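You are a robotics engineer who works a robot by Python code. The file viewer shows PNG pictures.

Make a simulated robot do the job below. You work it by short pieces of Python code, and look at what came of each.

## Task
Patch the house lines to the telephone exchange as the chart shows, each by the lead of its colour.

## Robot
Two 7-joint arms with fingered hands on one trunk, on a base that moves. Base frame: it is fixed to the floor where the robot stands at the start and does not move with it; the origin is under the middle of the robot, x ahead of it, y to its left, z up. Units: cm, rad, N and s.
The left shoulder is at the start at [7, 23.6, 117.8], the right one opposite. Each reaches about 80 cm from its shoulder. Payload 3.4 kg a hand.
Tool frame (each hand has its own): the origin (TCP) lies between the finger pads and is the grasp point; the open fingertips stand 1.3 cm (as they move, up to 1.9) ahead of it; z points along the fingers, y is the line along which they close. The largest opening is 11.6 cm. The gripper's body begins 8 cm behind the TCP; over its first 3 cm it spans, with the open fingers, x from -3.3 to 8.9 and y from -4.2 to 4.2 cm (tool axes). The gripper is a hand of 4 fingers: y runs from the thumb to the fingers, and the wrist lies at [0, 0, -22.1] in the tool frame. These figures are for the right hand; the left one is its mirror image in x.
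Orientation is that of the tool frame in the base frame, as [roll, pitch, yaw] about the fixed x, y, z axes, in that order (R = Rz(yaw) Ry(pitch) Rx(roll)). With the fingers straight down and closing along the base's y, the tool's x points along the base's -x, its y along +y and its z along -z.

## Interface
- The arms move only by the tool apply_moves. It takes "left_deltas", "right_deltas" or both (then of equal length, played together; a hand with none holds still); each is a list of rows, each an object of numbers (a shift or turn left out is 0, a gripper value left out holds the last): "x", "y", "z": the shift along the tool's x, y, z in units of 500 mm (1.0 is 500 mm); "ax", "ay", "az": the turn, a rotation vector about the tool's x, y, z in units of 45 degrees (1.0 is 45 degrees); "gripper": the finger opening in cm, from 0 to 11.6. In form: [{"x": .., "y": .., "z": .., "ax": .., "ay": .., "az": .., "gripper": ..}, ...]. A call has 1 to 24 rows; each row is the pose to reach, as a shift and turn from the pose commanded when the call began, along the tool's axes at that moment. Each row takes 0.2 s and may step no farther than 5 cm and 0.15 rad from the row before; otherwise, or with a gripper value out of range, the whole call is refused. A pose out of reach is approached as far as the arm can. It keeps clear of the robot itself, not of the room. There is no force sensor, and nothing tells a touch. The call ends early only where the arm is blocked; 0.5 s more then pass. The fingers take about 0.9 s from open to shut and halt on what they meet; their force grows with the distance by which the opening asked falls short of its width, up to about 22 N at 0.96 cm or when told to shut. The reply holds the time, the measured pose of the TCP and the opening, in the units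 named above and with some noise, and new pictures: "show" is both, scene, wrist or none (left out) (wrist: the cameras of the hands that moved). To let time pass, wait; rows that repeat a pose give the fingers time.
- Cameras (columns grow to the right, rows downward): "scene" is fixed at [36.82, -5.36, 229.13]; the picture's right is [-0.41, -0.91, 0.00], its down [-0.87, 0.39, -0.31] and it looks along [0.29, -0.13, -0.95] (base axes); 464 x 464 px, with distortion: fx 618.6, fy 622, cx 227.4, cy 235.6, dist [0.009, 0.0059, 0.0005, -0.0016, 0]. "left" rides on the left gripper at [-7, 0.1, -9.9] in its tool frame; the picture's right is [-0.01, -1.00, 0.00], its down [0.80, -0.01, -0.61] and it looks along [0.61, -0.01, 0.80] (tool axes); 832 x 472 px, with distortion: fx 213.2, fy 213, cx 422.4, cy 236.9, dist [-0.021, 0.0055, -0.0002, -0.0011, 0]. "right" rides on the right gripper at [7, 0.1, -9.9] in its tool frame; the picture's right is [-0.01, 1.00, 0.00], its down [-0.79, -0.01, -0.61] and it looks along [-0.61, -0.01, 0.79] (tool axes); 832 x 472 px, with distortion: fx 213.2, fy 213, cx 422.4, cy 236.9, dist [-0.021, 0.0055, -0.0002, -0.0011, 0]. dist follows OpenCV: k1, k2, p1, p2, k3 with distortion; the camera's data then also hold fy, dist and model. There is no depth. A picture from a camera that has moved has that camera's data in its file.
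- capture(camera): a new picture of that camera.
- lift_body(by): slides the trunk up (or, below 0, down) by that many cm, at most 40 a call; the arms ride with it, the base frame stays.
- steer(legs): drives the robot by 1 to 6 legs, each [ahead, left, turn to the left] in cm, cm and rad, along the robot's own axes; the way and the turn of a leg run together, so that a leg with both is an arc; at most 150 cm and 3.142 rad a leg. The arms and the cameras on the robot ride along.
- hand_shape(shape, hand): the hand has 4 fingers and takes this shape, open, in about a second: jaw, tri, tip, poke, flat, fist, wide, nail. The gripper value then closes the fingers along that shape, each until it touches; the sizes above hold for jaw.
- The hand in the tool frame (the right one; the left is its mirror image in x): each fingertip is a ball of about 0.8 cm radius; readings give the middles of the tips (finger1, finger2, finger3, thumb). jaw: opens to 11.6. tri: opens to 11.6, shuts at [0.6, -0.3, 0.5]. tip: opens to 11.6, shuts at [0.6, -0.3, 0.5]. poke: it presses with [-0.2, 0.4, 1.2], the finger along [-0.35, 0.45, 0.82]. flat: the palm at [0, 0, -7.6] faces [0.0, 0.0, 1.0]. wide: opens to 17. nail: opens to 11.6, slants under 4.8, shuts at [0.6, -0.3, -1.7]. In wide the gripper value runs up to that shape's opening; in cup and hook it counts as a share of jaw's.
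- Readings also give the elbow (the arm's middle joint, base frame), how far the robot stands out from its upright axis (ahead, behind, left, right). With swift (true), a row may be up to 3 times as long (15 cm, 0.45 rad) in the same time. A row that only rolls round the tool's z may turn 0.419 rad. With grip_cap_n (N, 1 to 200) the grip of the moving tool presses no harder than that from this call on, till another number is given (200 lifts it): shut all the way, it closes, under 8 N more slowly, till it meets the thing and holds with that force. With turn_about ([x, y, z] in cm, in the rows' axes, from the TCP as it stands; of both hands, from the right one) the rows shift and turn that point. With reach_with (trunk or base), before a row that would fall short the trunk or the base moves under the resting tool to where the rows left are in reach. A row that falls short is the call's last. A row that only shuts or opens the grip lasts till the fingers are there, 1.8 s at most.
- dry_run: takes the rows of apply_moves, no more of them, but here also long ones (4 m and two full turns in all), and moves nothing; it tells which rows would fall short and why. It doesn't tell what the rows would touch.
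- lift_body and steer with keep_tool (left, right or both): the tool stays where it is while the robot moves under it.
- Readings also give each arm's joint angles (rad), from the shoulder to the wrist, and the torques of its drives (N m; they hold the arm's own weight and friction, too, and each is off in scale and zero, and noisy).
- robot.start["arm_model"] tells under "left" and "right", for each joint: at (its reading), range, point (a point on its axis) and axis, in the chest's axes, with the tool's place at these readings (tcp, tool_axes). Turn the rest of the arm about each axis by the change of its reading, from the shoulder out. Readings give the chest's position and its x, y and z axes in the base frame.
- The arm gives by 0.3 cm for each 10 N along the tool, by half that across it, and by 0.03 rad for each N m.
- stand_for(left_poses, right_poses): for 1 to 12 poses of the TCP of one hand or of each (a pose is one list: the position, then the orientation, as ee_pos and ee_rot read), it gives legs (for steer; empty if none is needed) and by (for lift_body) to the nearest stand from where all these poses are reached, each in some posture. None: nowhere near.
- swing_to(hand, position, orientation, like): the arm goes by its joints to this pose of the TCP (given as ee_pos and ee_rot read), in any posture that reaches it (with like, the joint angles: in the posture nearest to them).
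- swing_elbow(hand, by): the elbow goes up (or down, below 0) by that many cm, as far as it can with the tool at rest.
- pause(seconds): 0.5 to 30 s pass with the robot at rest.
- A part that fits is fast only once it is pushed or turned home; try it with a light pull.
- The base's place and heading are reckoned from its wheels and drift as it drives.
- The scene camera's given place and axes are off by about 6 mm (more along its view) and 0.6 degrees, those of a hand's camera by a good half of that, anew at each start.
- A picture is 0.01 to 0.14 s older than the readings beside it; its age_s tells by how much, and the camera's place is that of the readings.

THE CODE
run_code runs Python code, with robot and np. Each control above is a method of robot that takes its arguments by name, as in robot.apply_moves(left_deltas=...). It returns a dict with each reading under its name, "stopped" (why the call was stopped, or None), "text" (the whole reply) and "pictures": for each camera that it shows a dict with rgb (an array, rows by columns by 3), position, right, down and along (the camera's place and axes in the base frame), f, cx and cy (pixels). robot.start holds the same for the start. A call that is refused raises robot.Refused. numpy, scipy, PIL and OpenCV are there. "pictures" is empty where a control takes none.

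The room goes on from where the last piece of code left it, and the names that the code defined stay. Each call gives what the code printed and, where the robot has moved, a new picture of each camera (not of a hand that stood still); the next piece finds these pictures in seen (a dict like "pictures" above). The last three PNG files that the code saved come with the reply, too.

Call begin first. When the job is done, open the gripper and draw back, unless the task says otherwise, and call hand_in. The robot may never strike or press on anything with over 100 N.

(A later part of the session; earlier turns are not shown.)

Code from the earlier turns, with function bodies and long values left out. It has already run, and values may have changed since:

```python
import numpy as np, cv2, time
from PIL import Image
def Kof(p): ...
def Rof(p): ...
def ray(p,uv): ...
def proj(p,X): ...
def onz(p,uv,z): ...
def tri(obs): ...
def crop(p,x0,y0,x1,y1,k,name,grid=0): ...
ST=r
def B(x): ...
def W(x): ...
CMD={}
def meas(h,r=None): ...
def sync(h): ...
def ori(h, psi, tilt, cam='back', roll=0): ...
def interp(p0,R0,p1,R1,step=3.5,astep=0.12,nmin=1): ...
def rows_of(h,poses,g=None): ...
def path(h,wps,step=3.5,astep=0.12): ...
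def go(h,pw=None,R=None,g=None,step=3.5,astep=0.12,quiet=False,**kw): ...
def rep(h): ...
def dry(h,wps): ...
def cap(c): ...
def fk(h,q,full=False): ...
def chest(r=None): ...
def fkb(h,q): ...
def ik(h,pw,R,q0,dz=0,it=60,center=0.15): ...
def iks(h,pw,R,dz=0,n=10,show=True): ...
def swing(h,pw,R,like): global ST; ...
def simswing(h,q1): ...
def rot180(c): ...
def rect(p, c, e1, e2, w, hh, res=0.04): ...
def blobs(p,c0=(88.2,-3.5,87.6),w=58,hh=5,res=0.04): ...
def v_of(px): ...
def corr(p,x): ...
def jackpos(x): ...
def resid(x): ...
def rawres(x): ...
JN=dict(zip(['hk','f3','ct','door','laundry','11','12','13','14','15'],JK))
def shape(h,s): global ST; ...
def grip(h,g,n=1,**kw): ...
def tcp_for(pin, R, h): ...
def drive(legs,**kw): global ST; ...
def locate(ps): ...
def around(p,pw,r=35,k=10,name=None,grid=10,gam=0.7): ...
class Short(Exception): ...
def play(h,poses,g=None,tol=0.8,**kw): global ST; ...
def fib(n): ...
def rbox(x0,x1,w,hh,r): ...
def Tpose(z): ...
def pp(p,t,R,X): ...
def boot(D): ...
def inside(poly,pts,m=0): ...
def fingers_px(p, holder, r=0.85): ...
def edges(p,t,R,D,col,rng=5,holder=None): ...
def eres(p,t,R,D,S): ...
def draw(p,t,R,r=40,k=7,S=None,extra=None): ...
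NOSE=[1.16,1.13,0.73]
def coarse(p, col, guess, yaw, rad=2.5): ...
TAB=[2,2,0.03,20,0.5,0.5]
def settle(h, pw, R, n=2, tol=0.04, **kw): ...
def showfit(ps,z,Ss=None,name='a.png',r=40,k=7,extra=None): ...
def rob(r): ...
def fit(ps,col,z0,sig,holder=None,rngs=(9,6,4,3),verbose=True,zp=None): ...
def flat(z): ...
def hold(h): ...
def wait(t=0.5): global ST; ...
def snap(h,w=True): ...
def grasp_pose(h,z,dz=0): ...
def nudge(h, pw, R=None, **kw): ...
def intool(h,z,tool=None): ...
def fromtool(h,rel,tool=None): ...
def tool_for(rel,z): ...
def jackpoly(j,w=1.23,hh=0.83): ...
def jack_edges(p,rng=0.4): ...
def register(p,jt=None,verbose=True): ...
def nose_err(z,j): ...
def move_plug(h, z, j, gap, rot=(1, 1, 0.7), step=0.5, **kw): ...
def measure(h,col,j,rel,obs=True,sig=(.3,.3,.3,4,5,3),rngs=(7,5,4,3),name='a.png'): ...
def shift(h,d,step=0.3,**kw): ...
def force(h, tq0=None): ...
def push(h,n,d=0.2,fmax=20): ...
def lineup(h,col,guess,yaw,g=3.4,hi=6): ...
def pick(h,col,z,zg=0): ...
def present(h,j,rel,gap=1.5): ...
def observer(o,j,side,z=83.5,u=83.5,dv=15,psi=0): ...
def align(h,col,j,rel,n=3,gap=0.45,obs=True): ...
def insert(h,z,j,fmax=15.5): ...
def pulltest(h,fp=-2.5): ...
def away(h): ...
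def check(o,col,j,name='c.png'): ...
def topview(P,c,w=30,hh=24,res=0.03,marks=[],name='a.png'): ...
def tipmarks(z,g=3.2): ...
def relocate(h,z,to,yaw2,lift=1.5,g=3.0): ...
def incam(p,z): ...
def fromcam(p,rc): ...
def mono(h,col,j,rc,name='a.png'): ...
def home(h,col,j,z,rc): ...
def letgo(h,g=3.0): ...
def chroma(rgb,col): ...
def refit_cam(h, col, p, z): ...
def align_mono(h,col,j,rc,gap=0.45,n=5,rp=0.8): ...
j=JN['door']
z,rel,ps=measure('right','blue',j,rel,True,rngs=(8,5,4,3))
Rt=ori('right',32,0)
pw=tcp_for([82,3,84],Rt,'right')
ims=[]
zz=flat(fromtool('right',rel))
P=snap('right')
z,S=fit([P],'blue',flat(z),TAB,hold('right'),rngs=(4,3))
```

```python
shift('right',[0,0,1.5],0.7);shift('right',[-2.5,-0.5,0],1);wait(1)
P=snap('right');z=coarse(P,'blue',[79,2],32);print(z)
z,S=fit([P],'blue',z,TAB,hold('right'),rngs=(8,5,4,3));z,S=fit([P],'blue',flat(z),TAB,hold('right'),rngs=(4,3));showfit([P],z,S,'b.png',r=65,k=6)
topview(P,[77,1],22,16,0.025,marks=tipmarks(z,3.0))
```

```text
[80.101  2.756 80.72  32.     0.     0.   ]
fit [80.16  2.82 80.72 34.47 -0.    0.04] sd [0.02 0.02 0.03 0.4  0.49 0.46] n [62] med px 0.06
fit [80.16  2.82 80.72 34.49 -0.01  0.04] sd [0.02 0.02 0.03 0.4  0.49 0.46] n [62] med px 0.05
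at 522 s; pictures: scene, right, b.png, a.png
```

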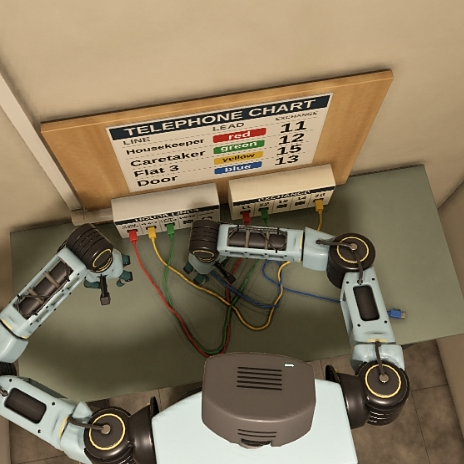

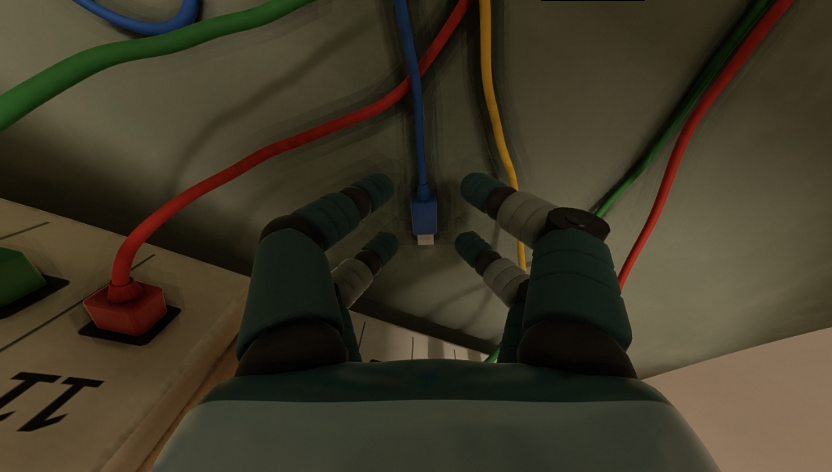

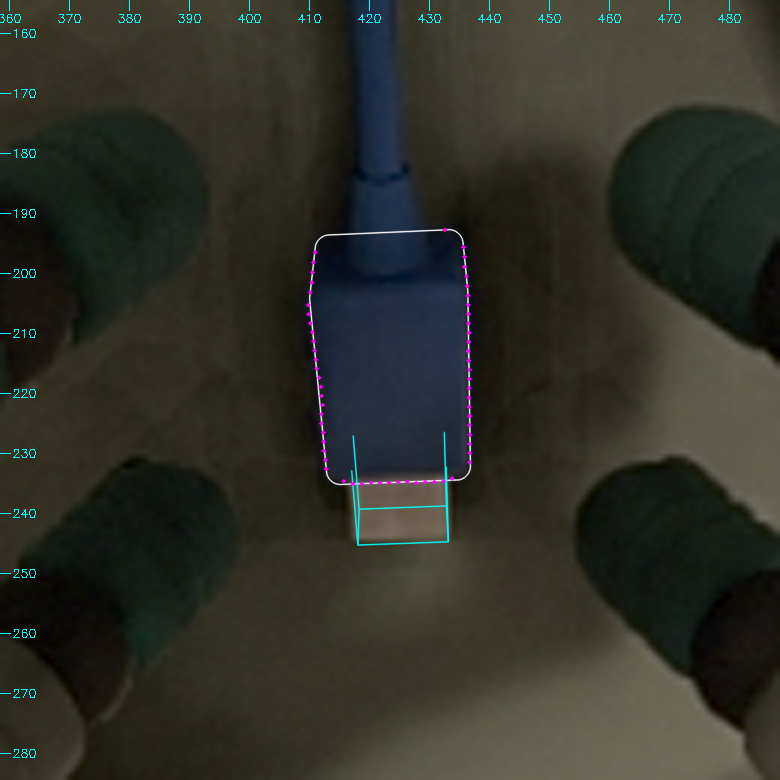

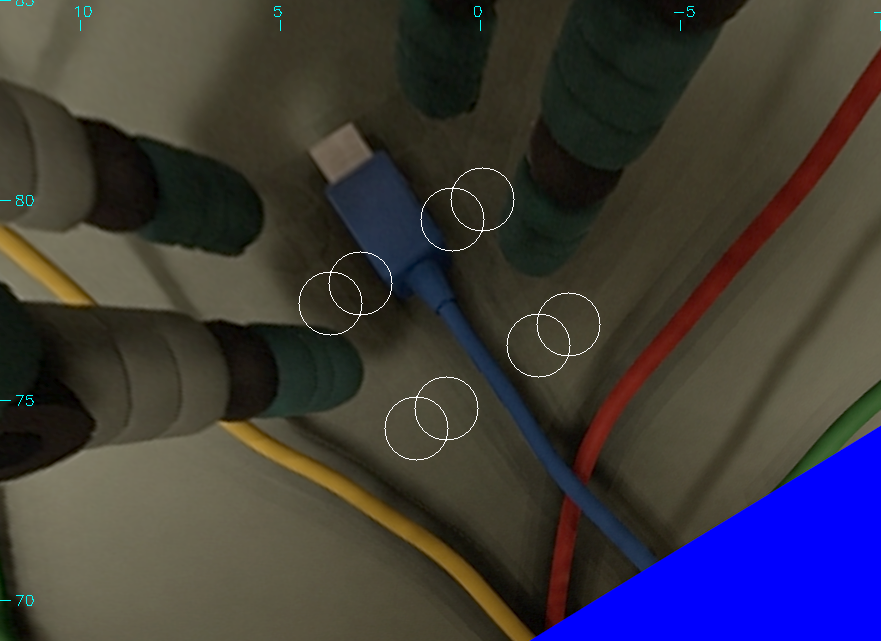

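```python
go('left',[77,19.6,92],quiet=True);go('left',[77.5,19.3,87.3],step=1.5,quiet=True)
pw,Rt=grasp_pose('right',z,2);go('right',pw,Rt,g=3.0,step=1,quiet=True)
rel=pick('right','blue',z,zg=-0.03)
go('right',[77.5,4,89.5],ori('right',0,0),step=1.5,astep=0.1)
z,rel,ps=measure('right','blue',j,rel,True,rngs=(8,5,4,3));print(incam(ps[0],z)[0])
```

```text
fit [80.    2.71 80.7  34.24  0.14  0.08] sd [0.03 0.02 0.03 0.43 0.49 0.47] n [57] med px 0.16
nudged, off by [0.07 0.07 0.15]
tq [12.83, -0.04, 5.71, 1.31, -0.08, 0.03, -0.15]
grip 2.2 -> 2.02 [[1.91, 1.79, 0.49], [-1.91, 1.8, 0.33], [-1.89, -1.69, 0.33], [1.89, -1.78, 0.42]]
grip 0.9 -> 1.32 [[1.91, 0.67, 0.22], [-1.94, 1.4, 0.4], [-1.93, -1.39, 0.36], [1.85, -0.96, 0.3]]
fit [80.11  2.79 80.72 36.09 -0.02 -0.02] sd [0.03 0.03 0.03 1.68 0.5  0.49] n [25] med px 0.11
[-3.71  -0.047  0.789]
[[1.91, 0.78, 0.25], [-1.87, 1.27, 0.51], [-1.92, -1.35, 0.52], [1.85, -0.96, 0.3]]
fit [80.    2.98 83.68 34.87 -2.24  0.45] sd [0.04 0.04 0.04 0.93 2.2  1.47] n [35] med px 0.12
[-3.723  0.087  0.796]
right at [77.53  4.1  89.37] err [ 0.03  0.1  -0.13] rot [-0.3 -0.1 -0.3] g 0.9 q [1.316, 0.133, -1.47, 1.471, 1.309, -1.614, -0.244] elb [ 67. -25. 111.] chest z 117.99
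reg right [-0.18  0.06 -0.01] [ 0.14 -0.11  0.09] 0.35 n 92 jacks [2, 3, 4, 6, 7, 8, 9] med 0.05
reg left [-0.07  0.01 -0.03] [ 0.05 -0.09  0.08] 0.17 n 36 jacks [1, 3, 4, 5] med 0.08
fit [81.07  4.04 88.48 -0.99 -2.82 -0.99] sd [0.02 0.02 0.02 0.81 0.86 1.44] n [34, 15] med px 0.12
NOSE-JACK [-6.47 -0.63  0.98] in tool [-3.55 -0.04  0.87] tcp [77.52  4.1  89.35] cmd [77.5  4.  89.5] tq [13.75, 0.11, 6.37, 1.14, -0.02, 0.07, -0.13]
[ 0.252  1.728 14.549]
at 535 s; pictures: scene, right, left, b.png, a.png
```

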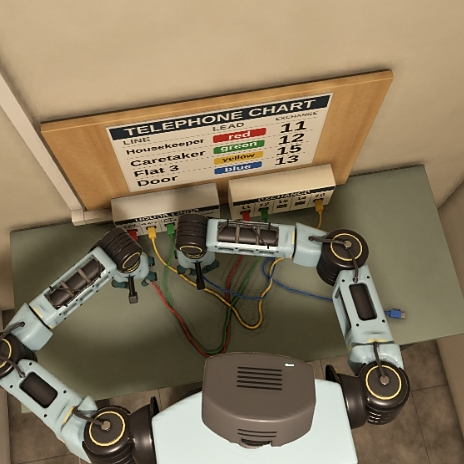

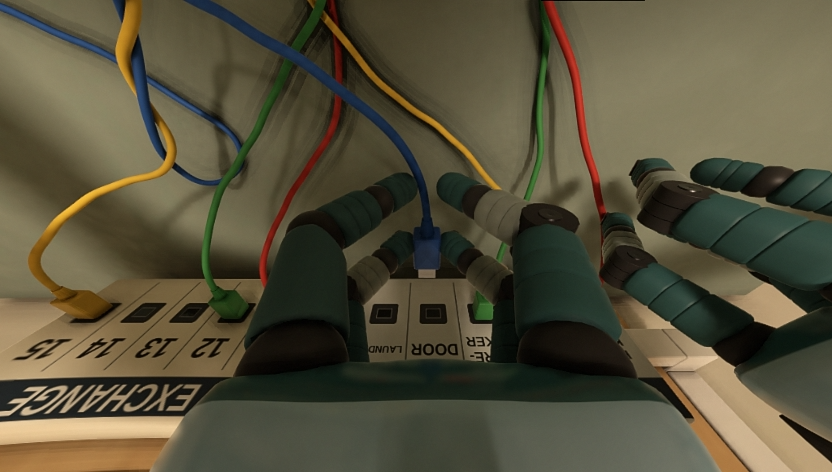

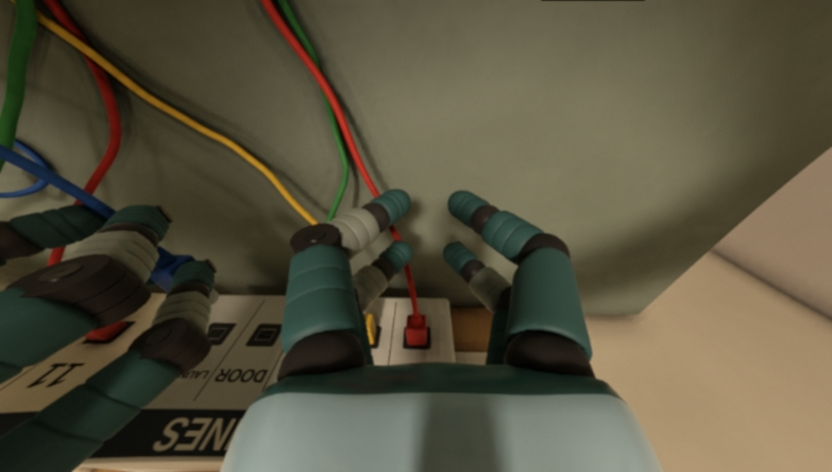

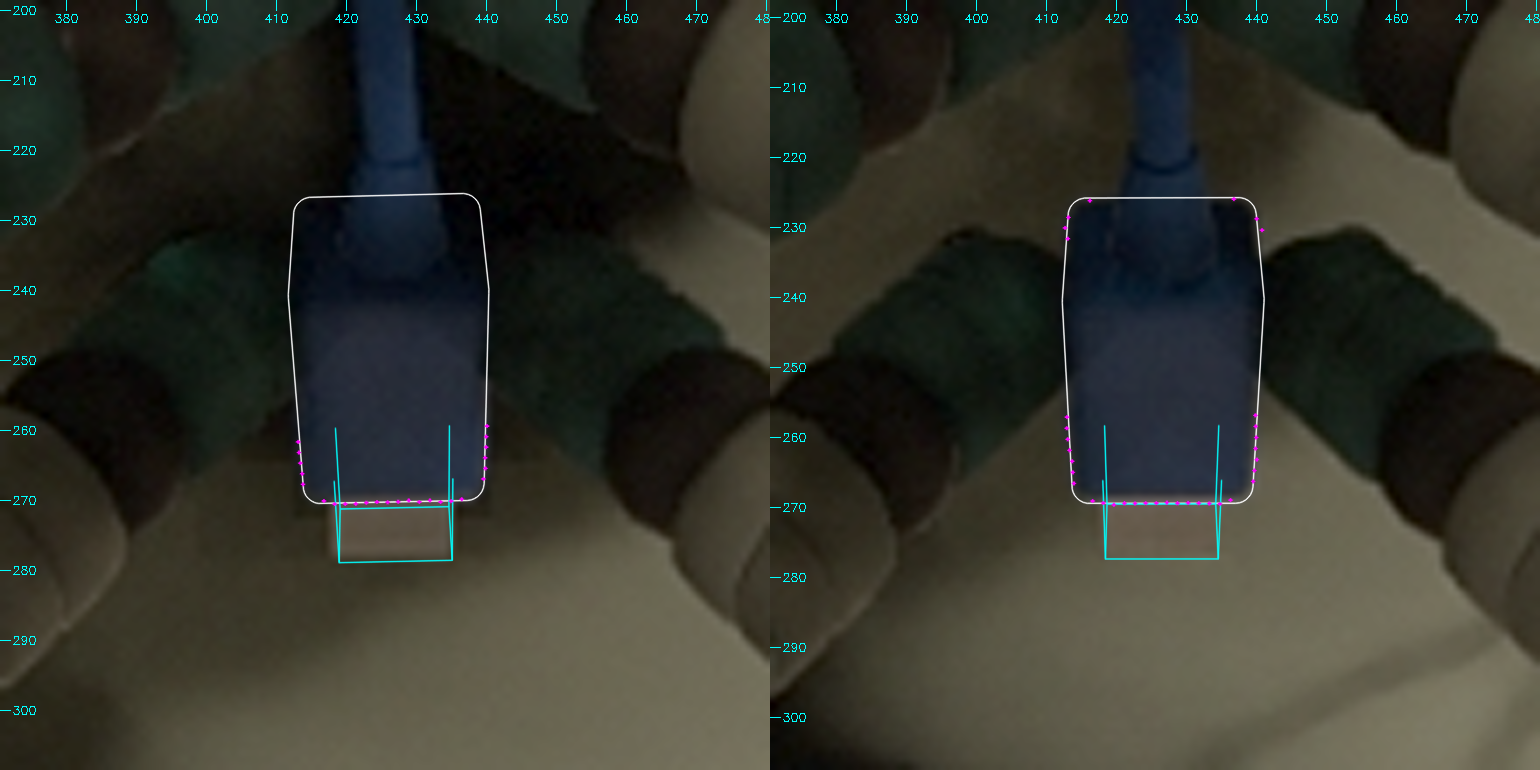

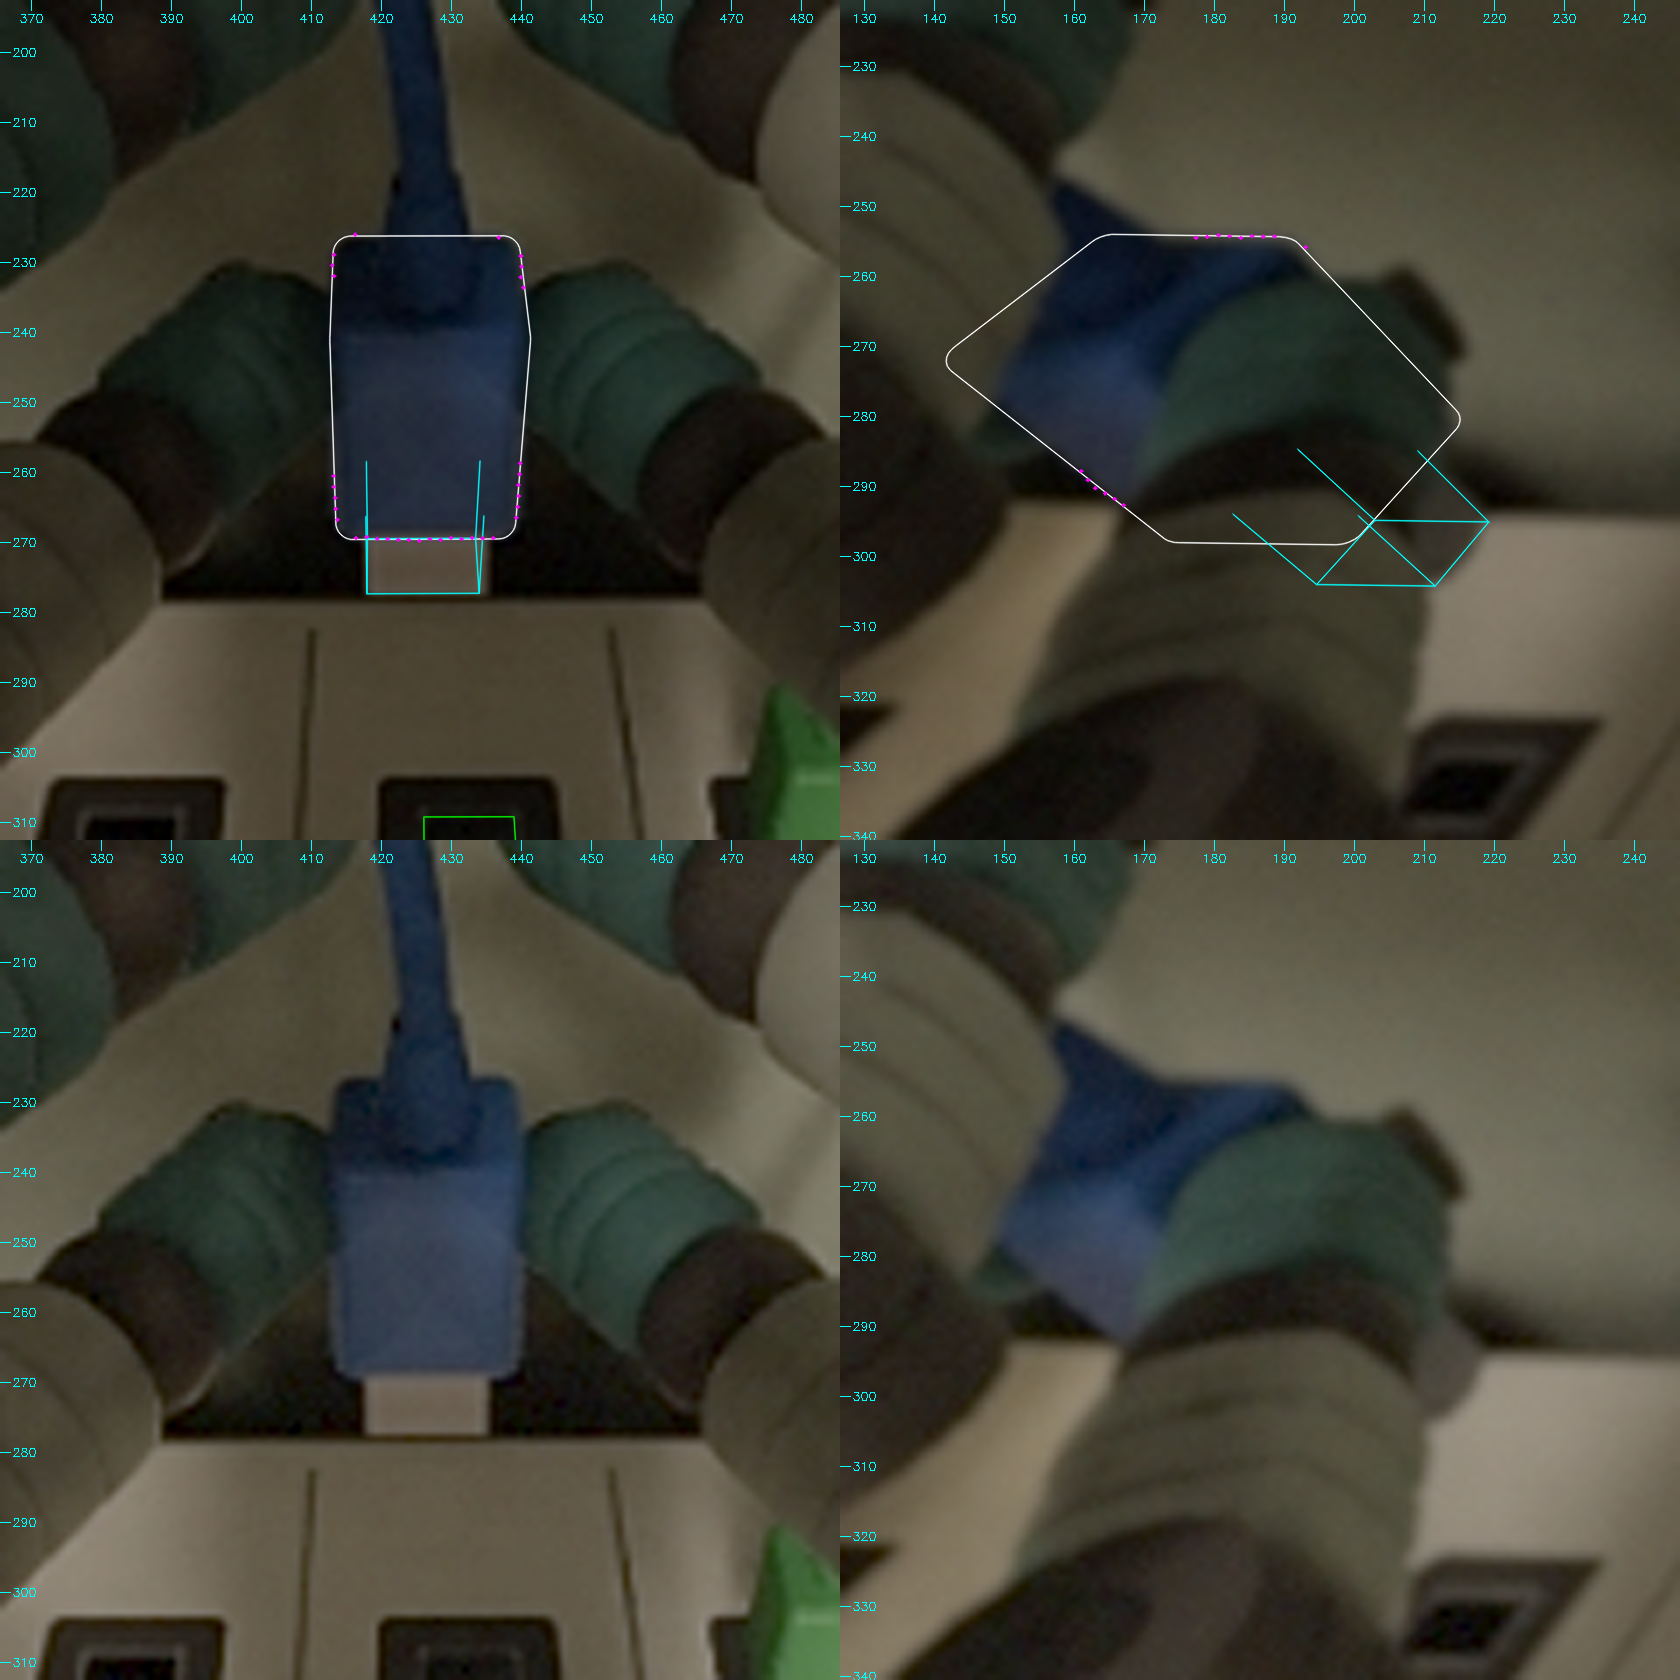

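```python
t,R=Tpose(z);tip=t+R@[NOSE[0],0,0];z2=np.r_[0,0,0,-0.5,0,-0.5];z2[:3]=tip-Tpose(z2)[1]@[NOSE[0],0,0]+[0,0.02,0];rc=incam(ps[0],z2);print(rc[0])
def mono(h,col,j,rc,name='a.png'):
    p=register(snap(h),j);z0=fromcam(p,rc)
    z,S=fit([p],col,z0,[.004,.1,.004,0.7,0.1,0.3],hold(h),rngs=(4,3),verbose=False)
    print('NOSE-JACK',nose_err(z,j).round(2),'ang',z[3:].round(1),'refit',(z-z0)[:3].round(2),'tcp',W(meas(h)[0]).round(2),'cmd',W(CMD[h][0]).round(2))
    t,R=Tpose(z);Image.fromarray(np.hstack([draw(p,t,R,50,8,S[0],[jackpoly(j)]),around(p,t+R@[-0.8,0,0],50,8,gam=0.55)[0]])).save(name)
    return z
go('left',[75,24,96],step=3,quiet=True)
z=align_mono('right','blue',j,rc,rp=0,gap=0.6);print(force('right'),ST['right_fingertips'])
```

```text
[ 0.262  1.693 14.593]
reg right [-0.18  0.06  0.01] [ 0.11 -0.07  0.15] 0.35 n 93 jacks [2, 3, 4, 6, 7, 8, 9] med 0.05
NOSE-JACK [-6.45 -0.61  1.04] ang [-0.3  0.  -0.5] refit [ 0.   -0.01  0.  ] tcp [77.52  4.1  89.38] cmd [77.5  4.  89.5]
reg right [-0.13 -0.06  0.01] [ 0.11 -0.21  0.09] 0.46 n 61 jacks [0, 2, 3, 4, 6, 7, 8, 9] med 0.06
NOSE-JACK [-1.32 -0.07 -0.05] ang [ 0.1  0.3 -0.2] refit [ 0.   -0.01  0.  ] tcp [82.64  4.65 88.37] cmd [82.65  4.59 88.46]
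reg right [-0.09 -0.05  0.  ] [ 0.04 -0.13  0.05] 0.51 n 68 jacks [0, 3, 5, 6, 7, 8, 9] med 0.06
NOSE-JACK [-0.65  0.06  0.06] ang [ 0.1  0.3 -0.2] refit [ 0.   -0.02  0.  ] tcp [83.31  4.73 88.49] cmd [83.37  4.66 88.5 ]
reg right [-0.11 -0.05  0.05] [ 0.02 -0.23  0.01] 0.57 n 57 jacks [0, 3, 5, 6, 7, 8, 9] med 0.06
NOSE-JACK [-0.59 -0.07 -0.06] ang [-0.4 -0.3  0.3] refit [ 0.   -0.02  0.  ] tcp [83.46  4.6  88.4 ] cmd [83.42  4.6  88.44]
reg right [-0.17  0.04  0.  ] [ 0.09 -0.07  0.08] 0.56 n 43 jacks [0, 3, 5, 6, 7, 8] med 0.08
NOSE-JACK [-0.58  0.    0.11] ang [0.2 0.2 0.2] refit [ 0.   -0.01  0.  ] tcp [83.44  4.73 88.52] cmd [83.41  4.65 88.5 ]
reg right [-0.2  -0.03 -0.09] [ 0.16 -0.03  0.04] 0.48 n 34 jacks [0, 3, 5, 6, 7, 8] med 0.09
NOSE-JACK [-0.53  0.02 -0.1 ] ang [0.3 0.2 0.2] refit [ 0.   -0.01  0.  ] tcp [83.32  4.73 88.37] cmd [83.39  4.67 88.39]
[0.666 0.525] [[1.95, 1.21, 0.5], [-1.79, 1.28, 0.46], [-1.8, -1.28, 0.5], [1.83, -1.31, 0.5]]
at 545 s; pictures: scene, right, left, a.png
```

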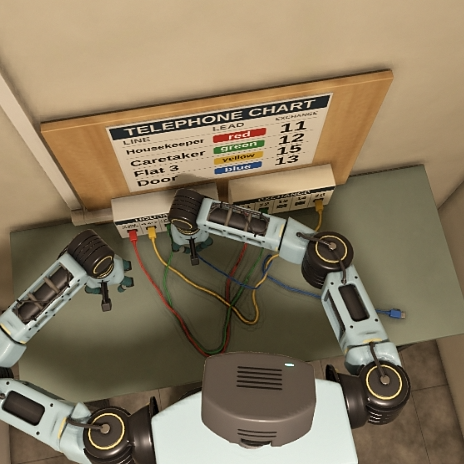

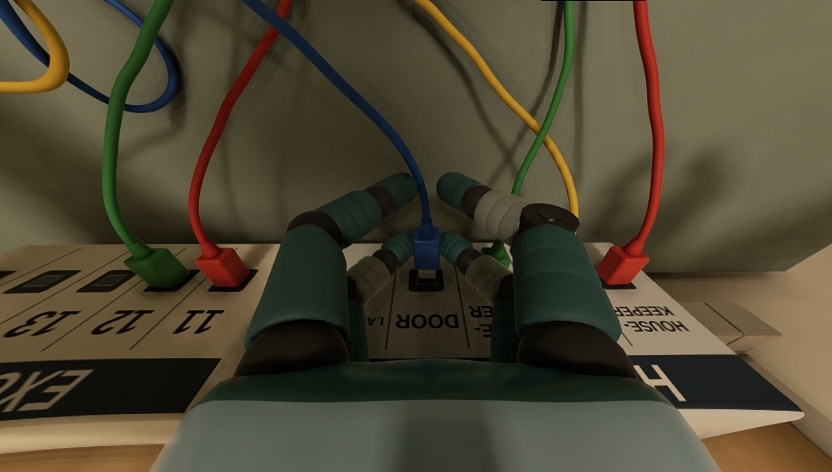

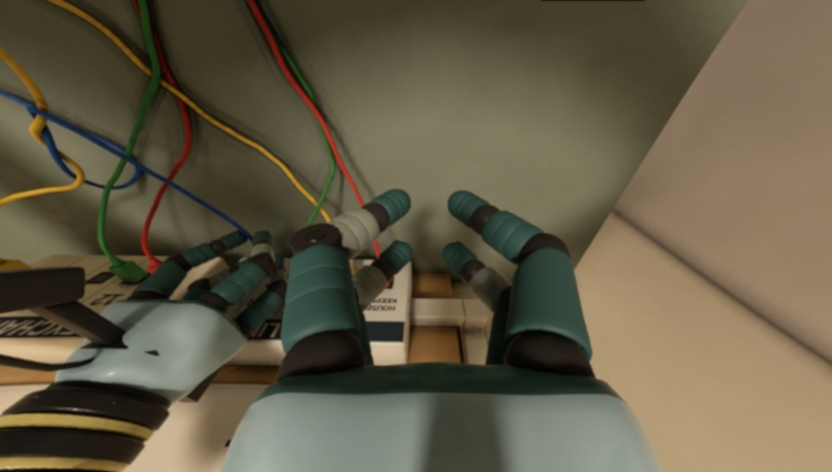

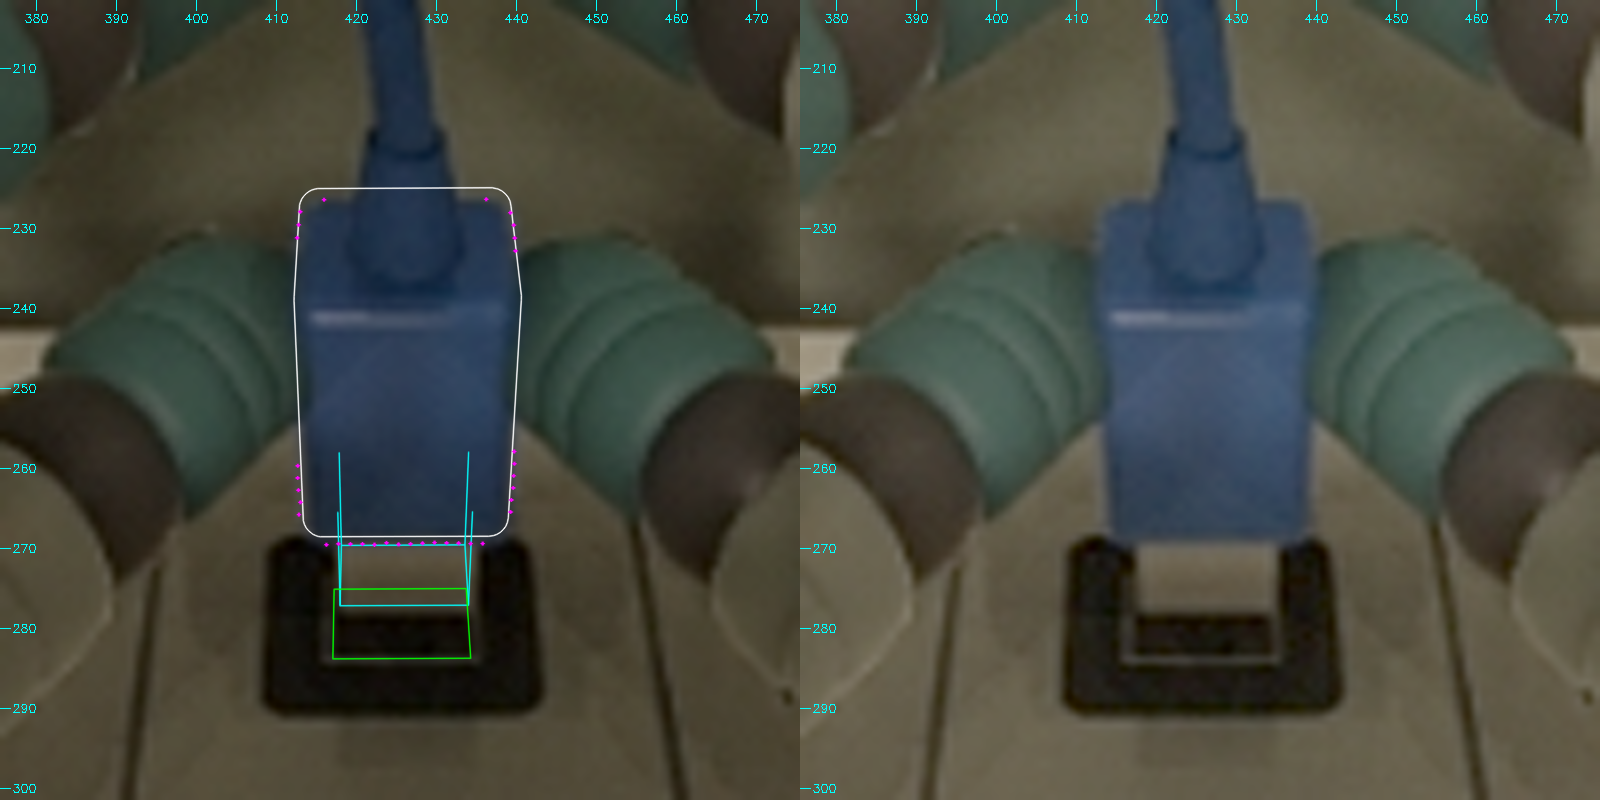

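```python
shift('right',[0,0,-0.05])
ok,z=home('right','blue',j,z,rc)
```

```text
F0 [0.5 0.6]
depth -0.35 at [83.47  4.74 88.38] lag 0.11 F [0.2 0. ]
depth 0.03 at [83.85  4.69 88.42] lag -0.07 F [ 0.3 -0.1]
depth 0.08 at [83.91  4.53 88.29] lag 0.08 F [ 0.1 -0.3]
depth 0.37 at [84.19  4.66 88.43] lag -0.01 F [ 1.3 -0.2]
depth 0.50 at [84.33  4.7  88.44] lag 0.06 F [ 4.2 -0.2]
depth 0.71 at [84.54  4.68 88.46] lag 0.05 F [ 3.1 -0.1]
depth 0.77 at [84.59  4.62 88.45] lag 0.19 F [6.1 0.2]
depth 0.78 at [84.6   4.71 88.44] lag 0.38 F [9.8 0.8]
depth 0.92 at [84.75  4.67 88.39] lag 0.44 F [12.2  1.5]
depth 1.17 at [84.99  4.68 88.31] lag 0.39 F [9.2 0.2]
depth 1.32 at [85.15  4.8  88.29] lag 0.44 F [11.9  1.2]
depth 1.33 at [85.16  4.8  88.3 ] lag 0.63 F [14.2  1.4]
depth 1.37 at [85.2   4.81 88.29] lag 0.79 F [19.2  3. ]
home True
pull at [85.19  4.8  88.28] F [16.5  2.6]
pull at [85.16  4.8  88.27] F [12.   1.8]
pull at [85.14  4.81 88.26] F [7.5 1.5]
pull at [85.1   4.8  88.25] F [1.5 0.6]
pull at [85.02  4.65 88.21] F [-3.2 -0.6]
reg right [-0.16 -0.01  0.04] [0.04 0.12 0.02] 0.38 n 26 jacks [0, 2, 4, 6, 7, 8] med 0.09
NOSE-JACK [ 1.24  0.1  -0.16] ang [0.2 0.2 0.3] refit [ 0. -0.  0.] tcp [85.01  4.64 88.21] cmd [84.99  4.65 88.44]
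at 559 s; pictures: scene, right, a.png
```

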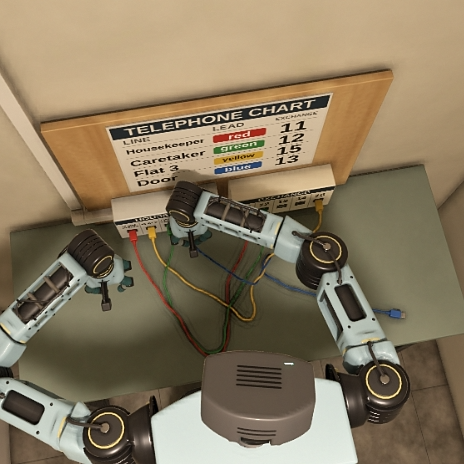

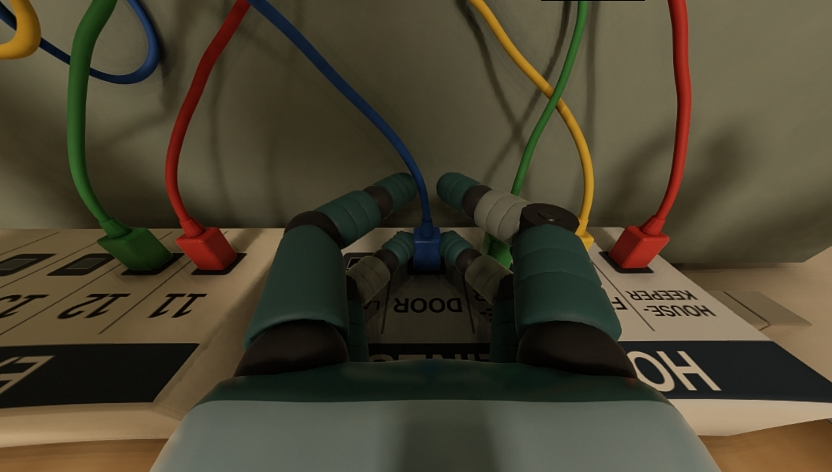

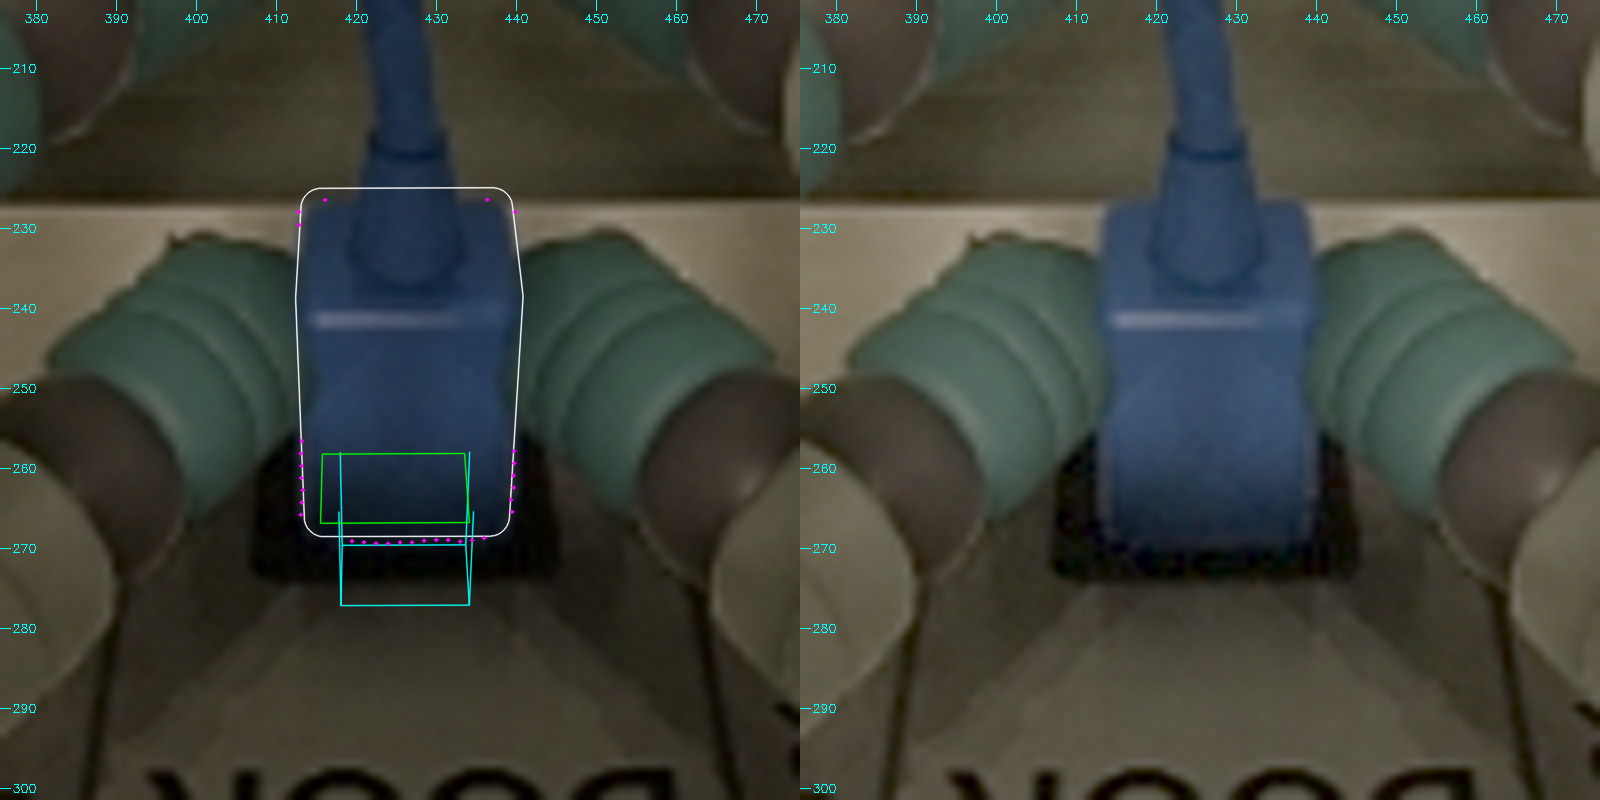

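```python
letgo('right',2.8);away('right')
go('right',[76,-12,98],quiet=True);go('right',[65,-34,94],ori('right',-70,0),g=6,quiet=True)
print(W(onz(cap('scene'),(395,313),80.7)))
z=lineup('right','blue',[59.1,-41.3],-108)
```

```text
F [ 0.822 -0.912]
grip 2.8 -> 2.69 [[1.92, 2.24, 0.56], [-1.94, 1.44, 0.17], [-1.93, -1.44, 0.18], [1.91, -2.21, 0.47]]
2 [[1.92, 2.24, 0.56], [-1.87, 2.11, 0.51], [-1.91, -2.16, 0.37], [1.91, -2.21, 0.47]]
[ 58.968 -41.409  80.7  ]
right at [ 59.89 -38.99  87.42] err [ 0.06  0.07 -0.01] rot [-0.1 -0.  -0. ] g 5.45 q [1.077, 1.948, -1.485, 2.424, 1.395, -1.192, 0.834] elb [ 34. -50. 121.] chest z 117.66
coarse [  58.8   -42.75   80.72 -108.      0.      0.  ]
fit [  58.72  -42.78   80.72 -109.83    0.01   -0.12] sd [0.02 0.03 0.03 0.58 0.5  0.48] n [48] med px 0.11
fit [  58.72  -42.78   80.72 -109.83    0.01   -0.12] sd [0.02 0.03 0.03 0.58 0.5  0.48] n [48] med px 0.11
right at [ 59.94 -39.42  83.59] err [-0.01 -0.07 -0.04] rot [-0.1 -0.2  0.3] g 3.03 q [1.011, 1.878, -1.56, 2.361, 1.29, -1.086, 0.897] elb [ 36. -51. 121.] chest z 117.66
fit [  58.68  -42.59   80.71 -110.36    0.04    0.11] sd [0.02 0.03 0.03 0.43 0.49 0.46] n [57] med px 0.08
at 577 s; pictures: scene, right, a.png
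```

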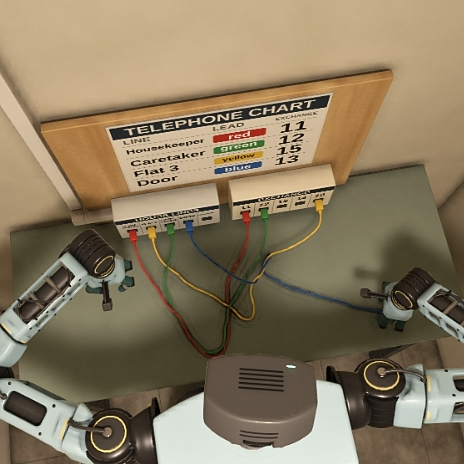

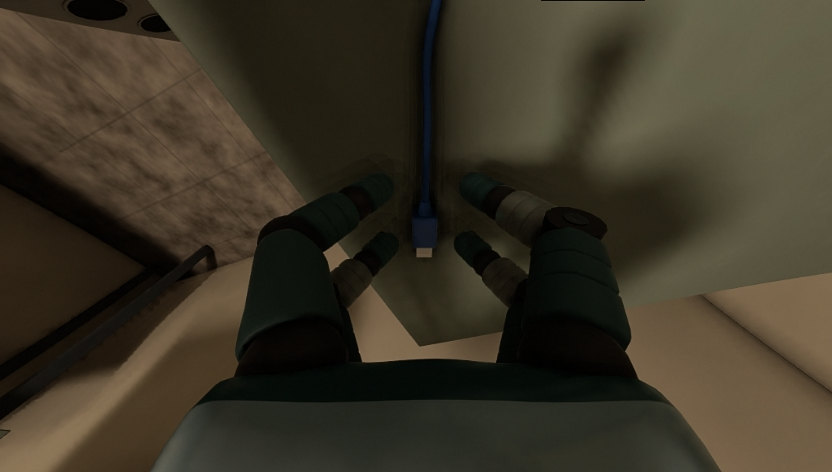

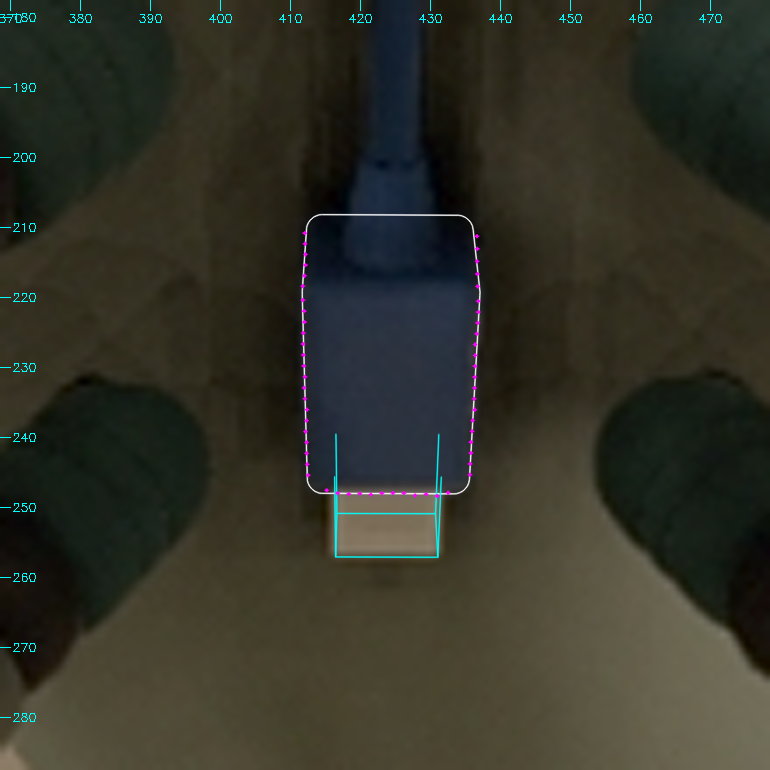

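```python
rel=pick('right','blue',z,zg=-0.03)
j=JN['13']
go('right',[70,-35,89],ori('right',-55,0),step=2,astep=0.1,quiet=True)
go('right',[75.5,-19.5,91],ori('right',0,0),step=2,astep=0.1);print(force('right'))
go('left',[76,-4,96],ori('left',0,0),g=2,quiet=True);go('left',[77,-4.7,87.6],step=2)
z,rel,ps=measure('right','blue',j,rel,True,rngs=(8,5,4,3));print(incam(ps[0],z)[0])
```

```text
fit [  58.68  -42.76   80.72 -110.48   -0.     -0.02] sd [0.02 0.03 0.03 0.39 0.49 0.47] n [60] med px 0.10
nudged, off by [-0.14  0.08 -0.07]
tq [2.93, 5.31, 3.88, 0.37, -0.14, 0.1, -0.19]
grip 2.2 -> 2.13 [[1.87, 1.28, 0.28], [-1.79, 1.77, 0.4], [-1.88, -1.78, 0.42], [1.84, -1.61, 0.39]]
grip 0.9 -> 1.38 [[1.89, 0.7, 0.2], [-1.89, 1.41, 0.34], [-1.89, -1.45, 0.43], [1.88, -0.96, 0.13]]
fit [  58.63  -42.71   80.72 -110.38    0.01   -0.02] sd [0.02 0.03 0.03 1.26 0.5  0.49] n [29] med px 0.08
[-3.605  0.125  0.599]
[[1.99, 0.88, 0.37], [-1.89, 1.39, 0.51], [-1.92, -1.46, 0.46], [1.93, -0.99, 0.27]]
fit [  58.71  -42.63   83.68 -110.05   -0.73    0.21] sd [0.02 0.04 0.04 0.73 2.47 1.37] n [37] med px 0.10
[-3.478  0.092  0.645]
right at [ 75.6  -19.35  90.99] err [ 0.1   0.15 -0.01] rot [-0.3  0.1 -0. ] g 0.97 q [1.264, 0.942, -1.361, 2.021, 1.389, -1.616, -0.515] elb [ 58. -44. 113.] chest z 117.36
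[ 0.46  -0.104]
left at [77.09 -4.79 87.61] err [ 0.09 -0.09  0.01] rot [0.1 0.2 0.1] g 2.05 q [1.286, 0.127, -1.484, 1.466, 1.285, -1.59, -0.244] elb [ 67.  24. 110.] chest z 117.55
reg right [-0.16 -0.04 -0.02] [ 0.13 -0.06  0.03] 0.38 n 48 jacks [2, 6, 7, 8] med 0.05
reg left [-0.14 -0.06 -0.08] [ 0.13 -0.03 -0.01] 0.12 n 57 jacks [0, 1, 4, 7, 8, 9] med 0.07
fit [ 78.98 -19.58  90.25   1.28   0.02   1.73] sd [0.01 0.02 0.02 0.68 0.66 1.35] n [33, 25] med px 0.16
NOSE-JACK [-8.56 -0.79  2.8 ] in tool [-3.27 -0.11  0.54] tcp [ 75.72 -19.47  90.8 ] cmd [ 75.5 -19.5  91. ] tq [11.27, 1.66, 6.19, 0.66, -0.02, 0.03, -0.11]
[ 0.285  1.673 14.264]
at 595 s; pictures: scene, right, left, b.png, a.png
```

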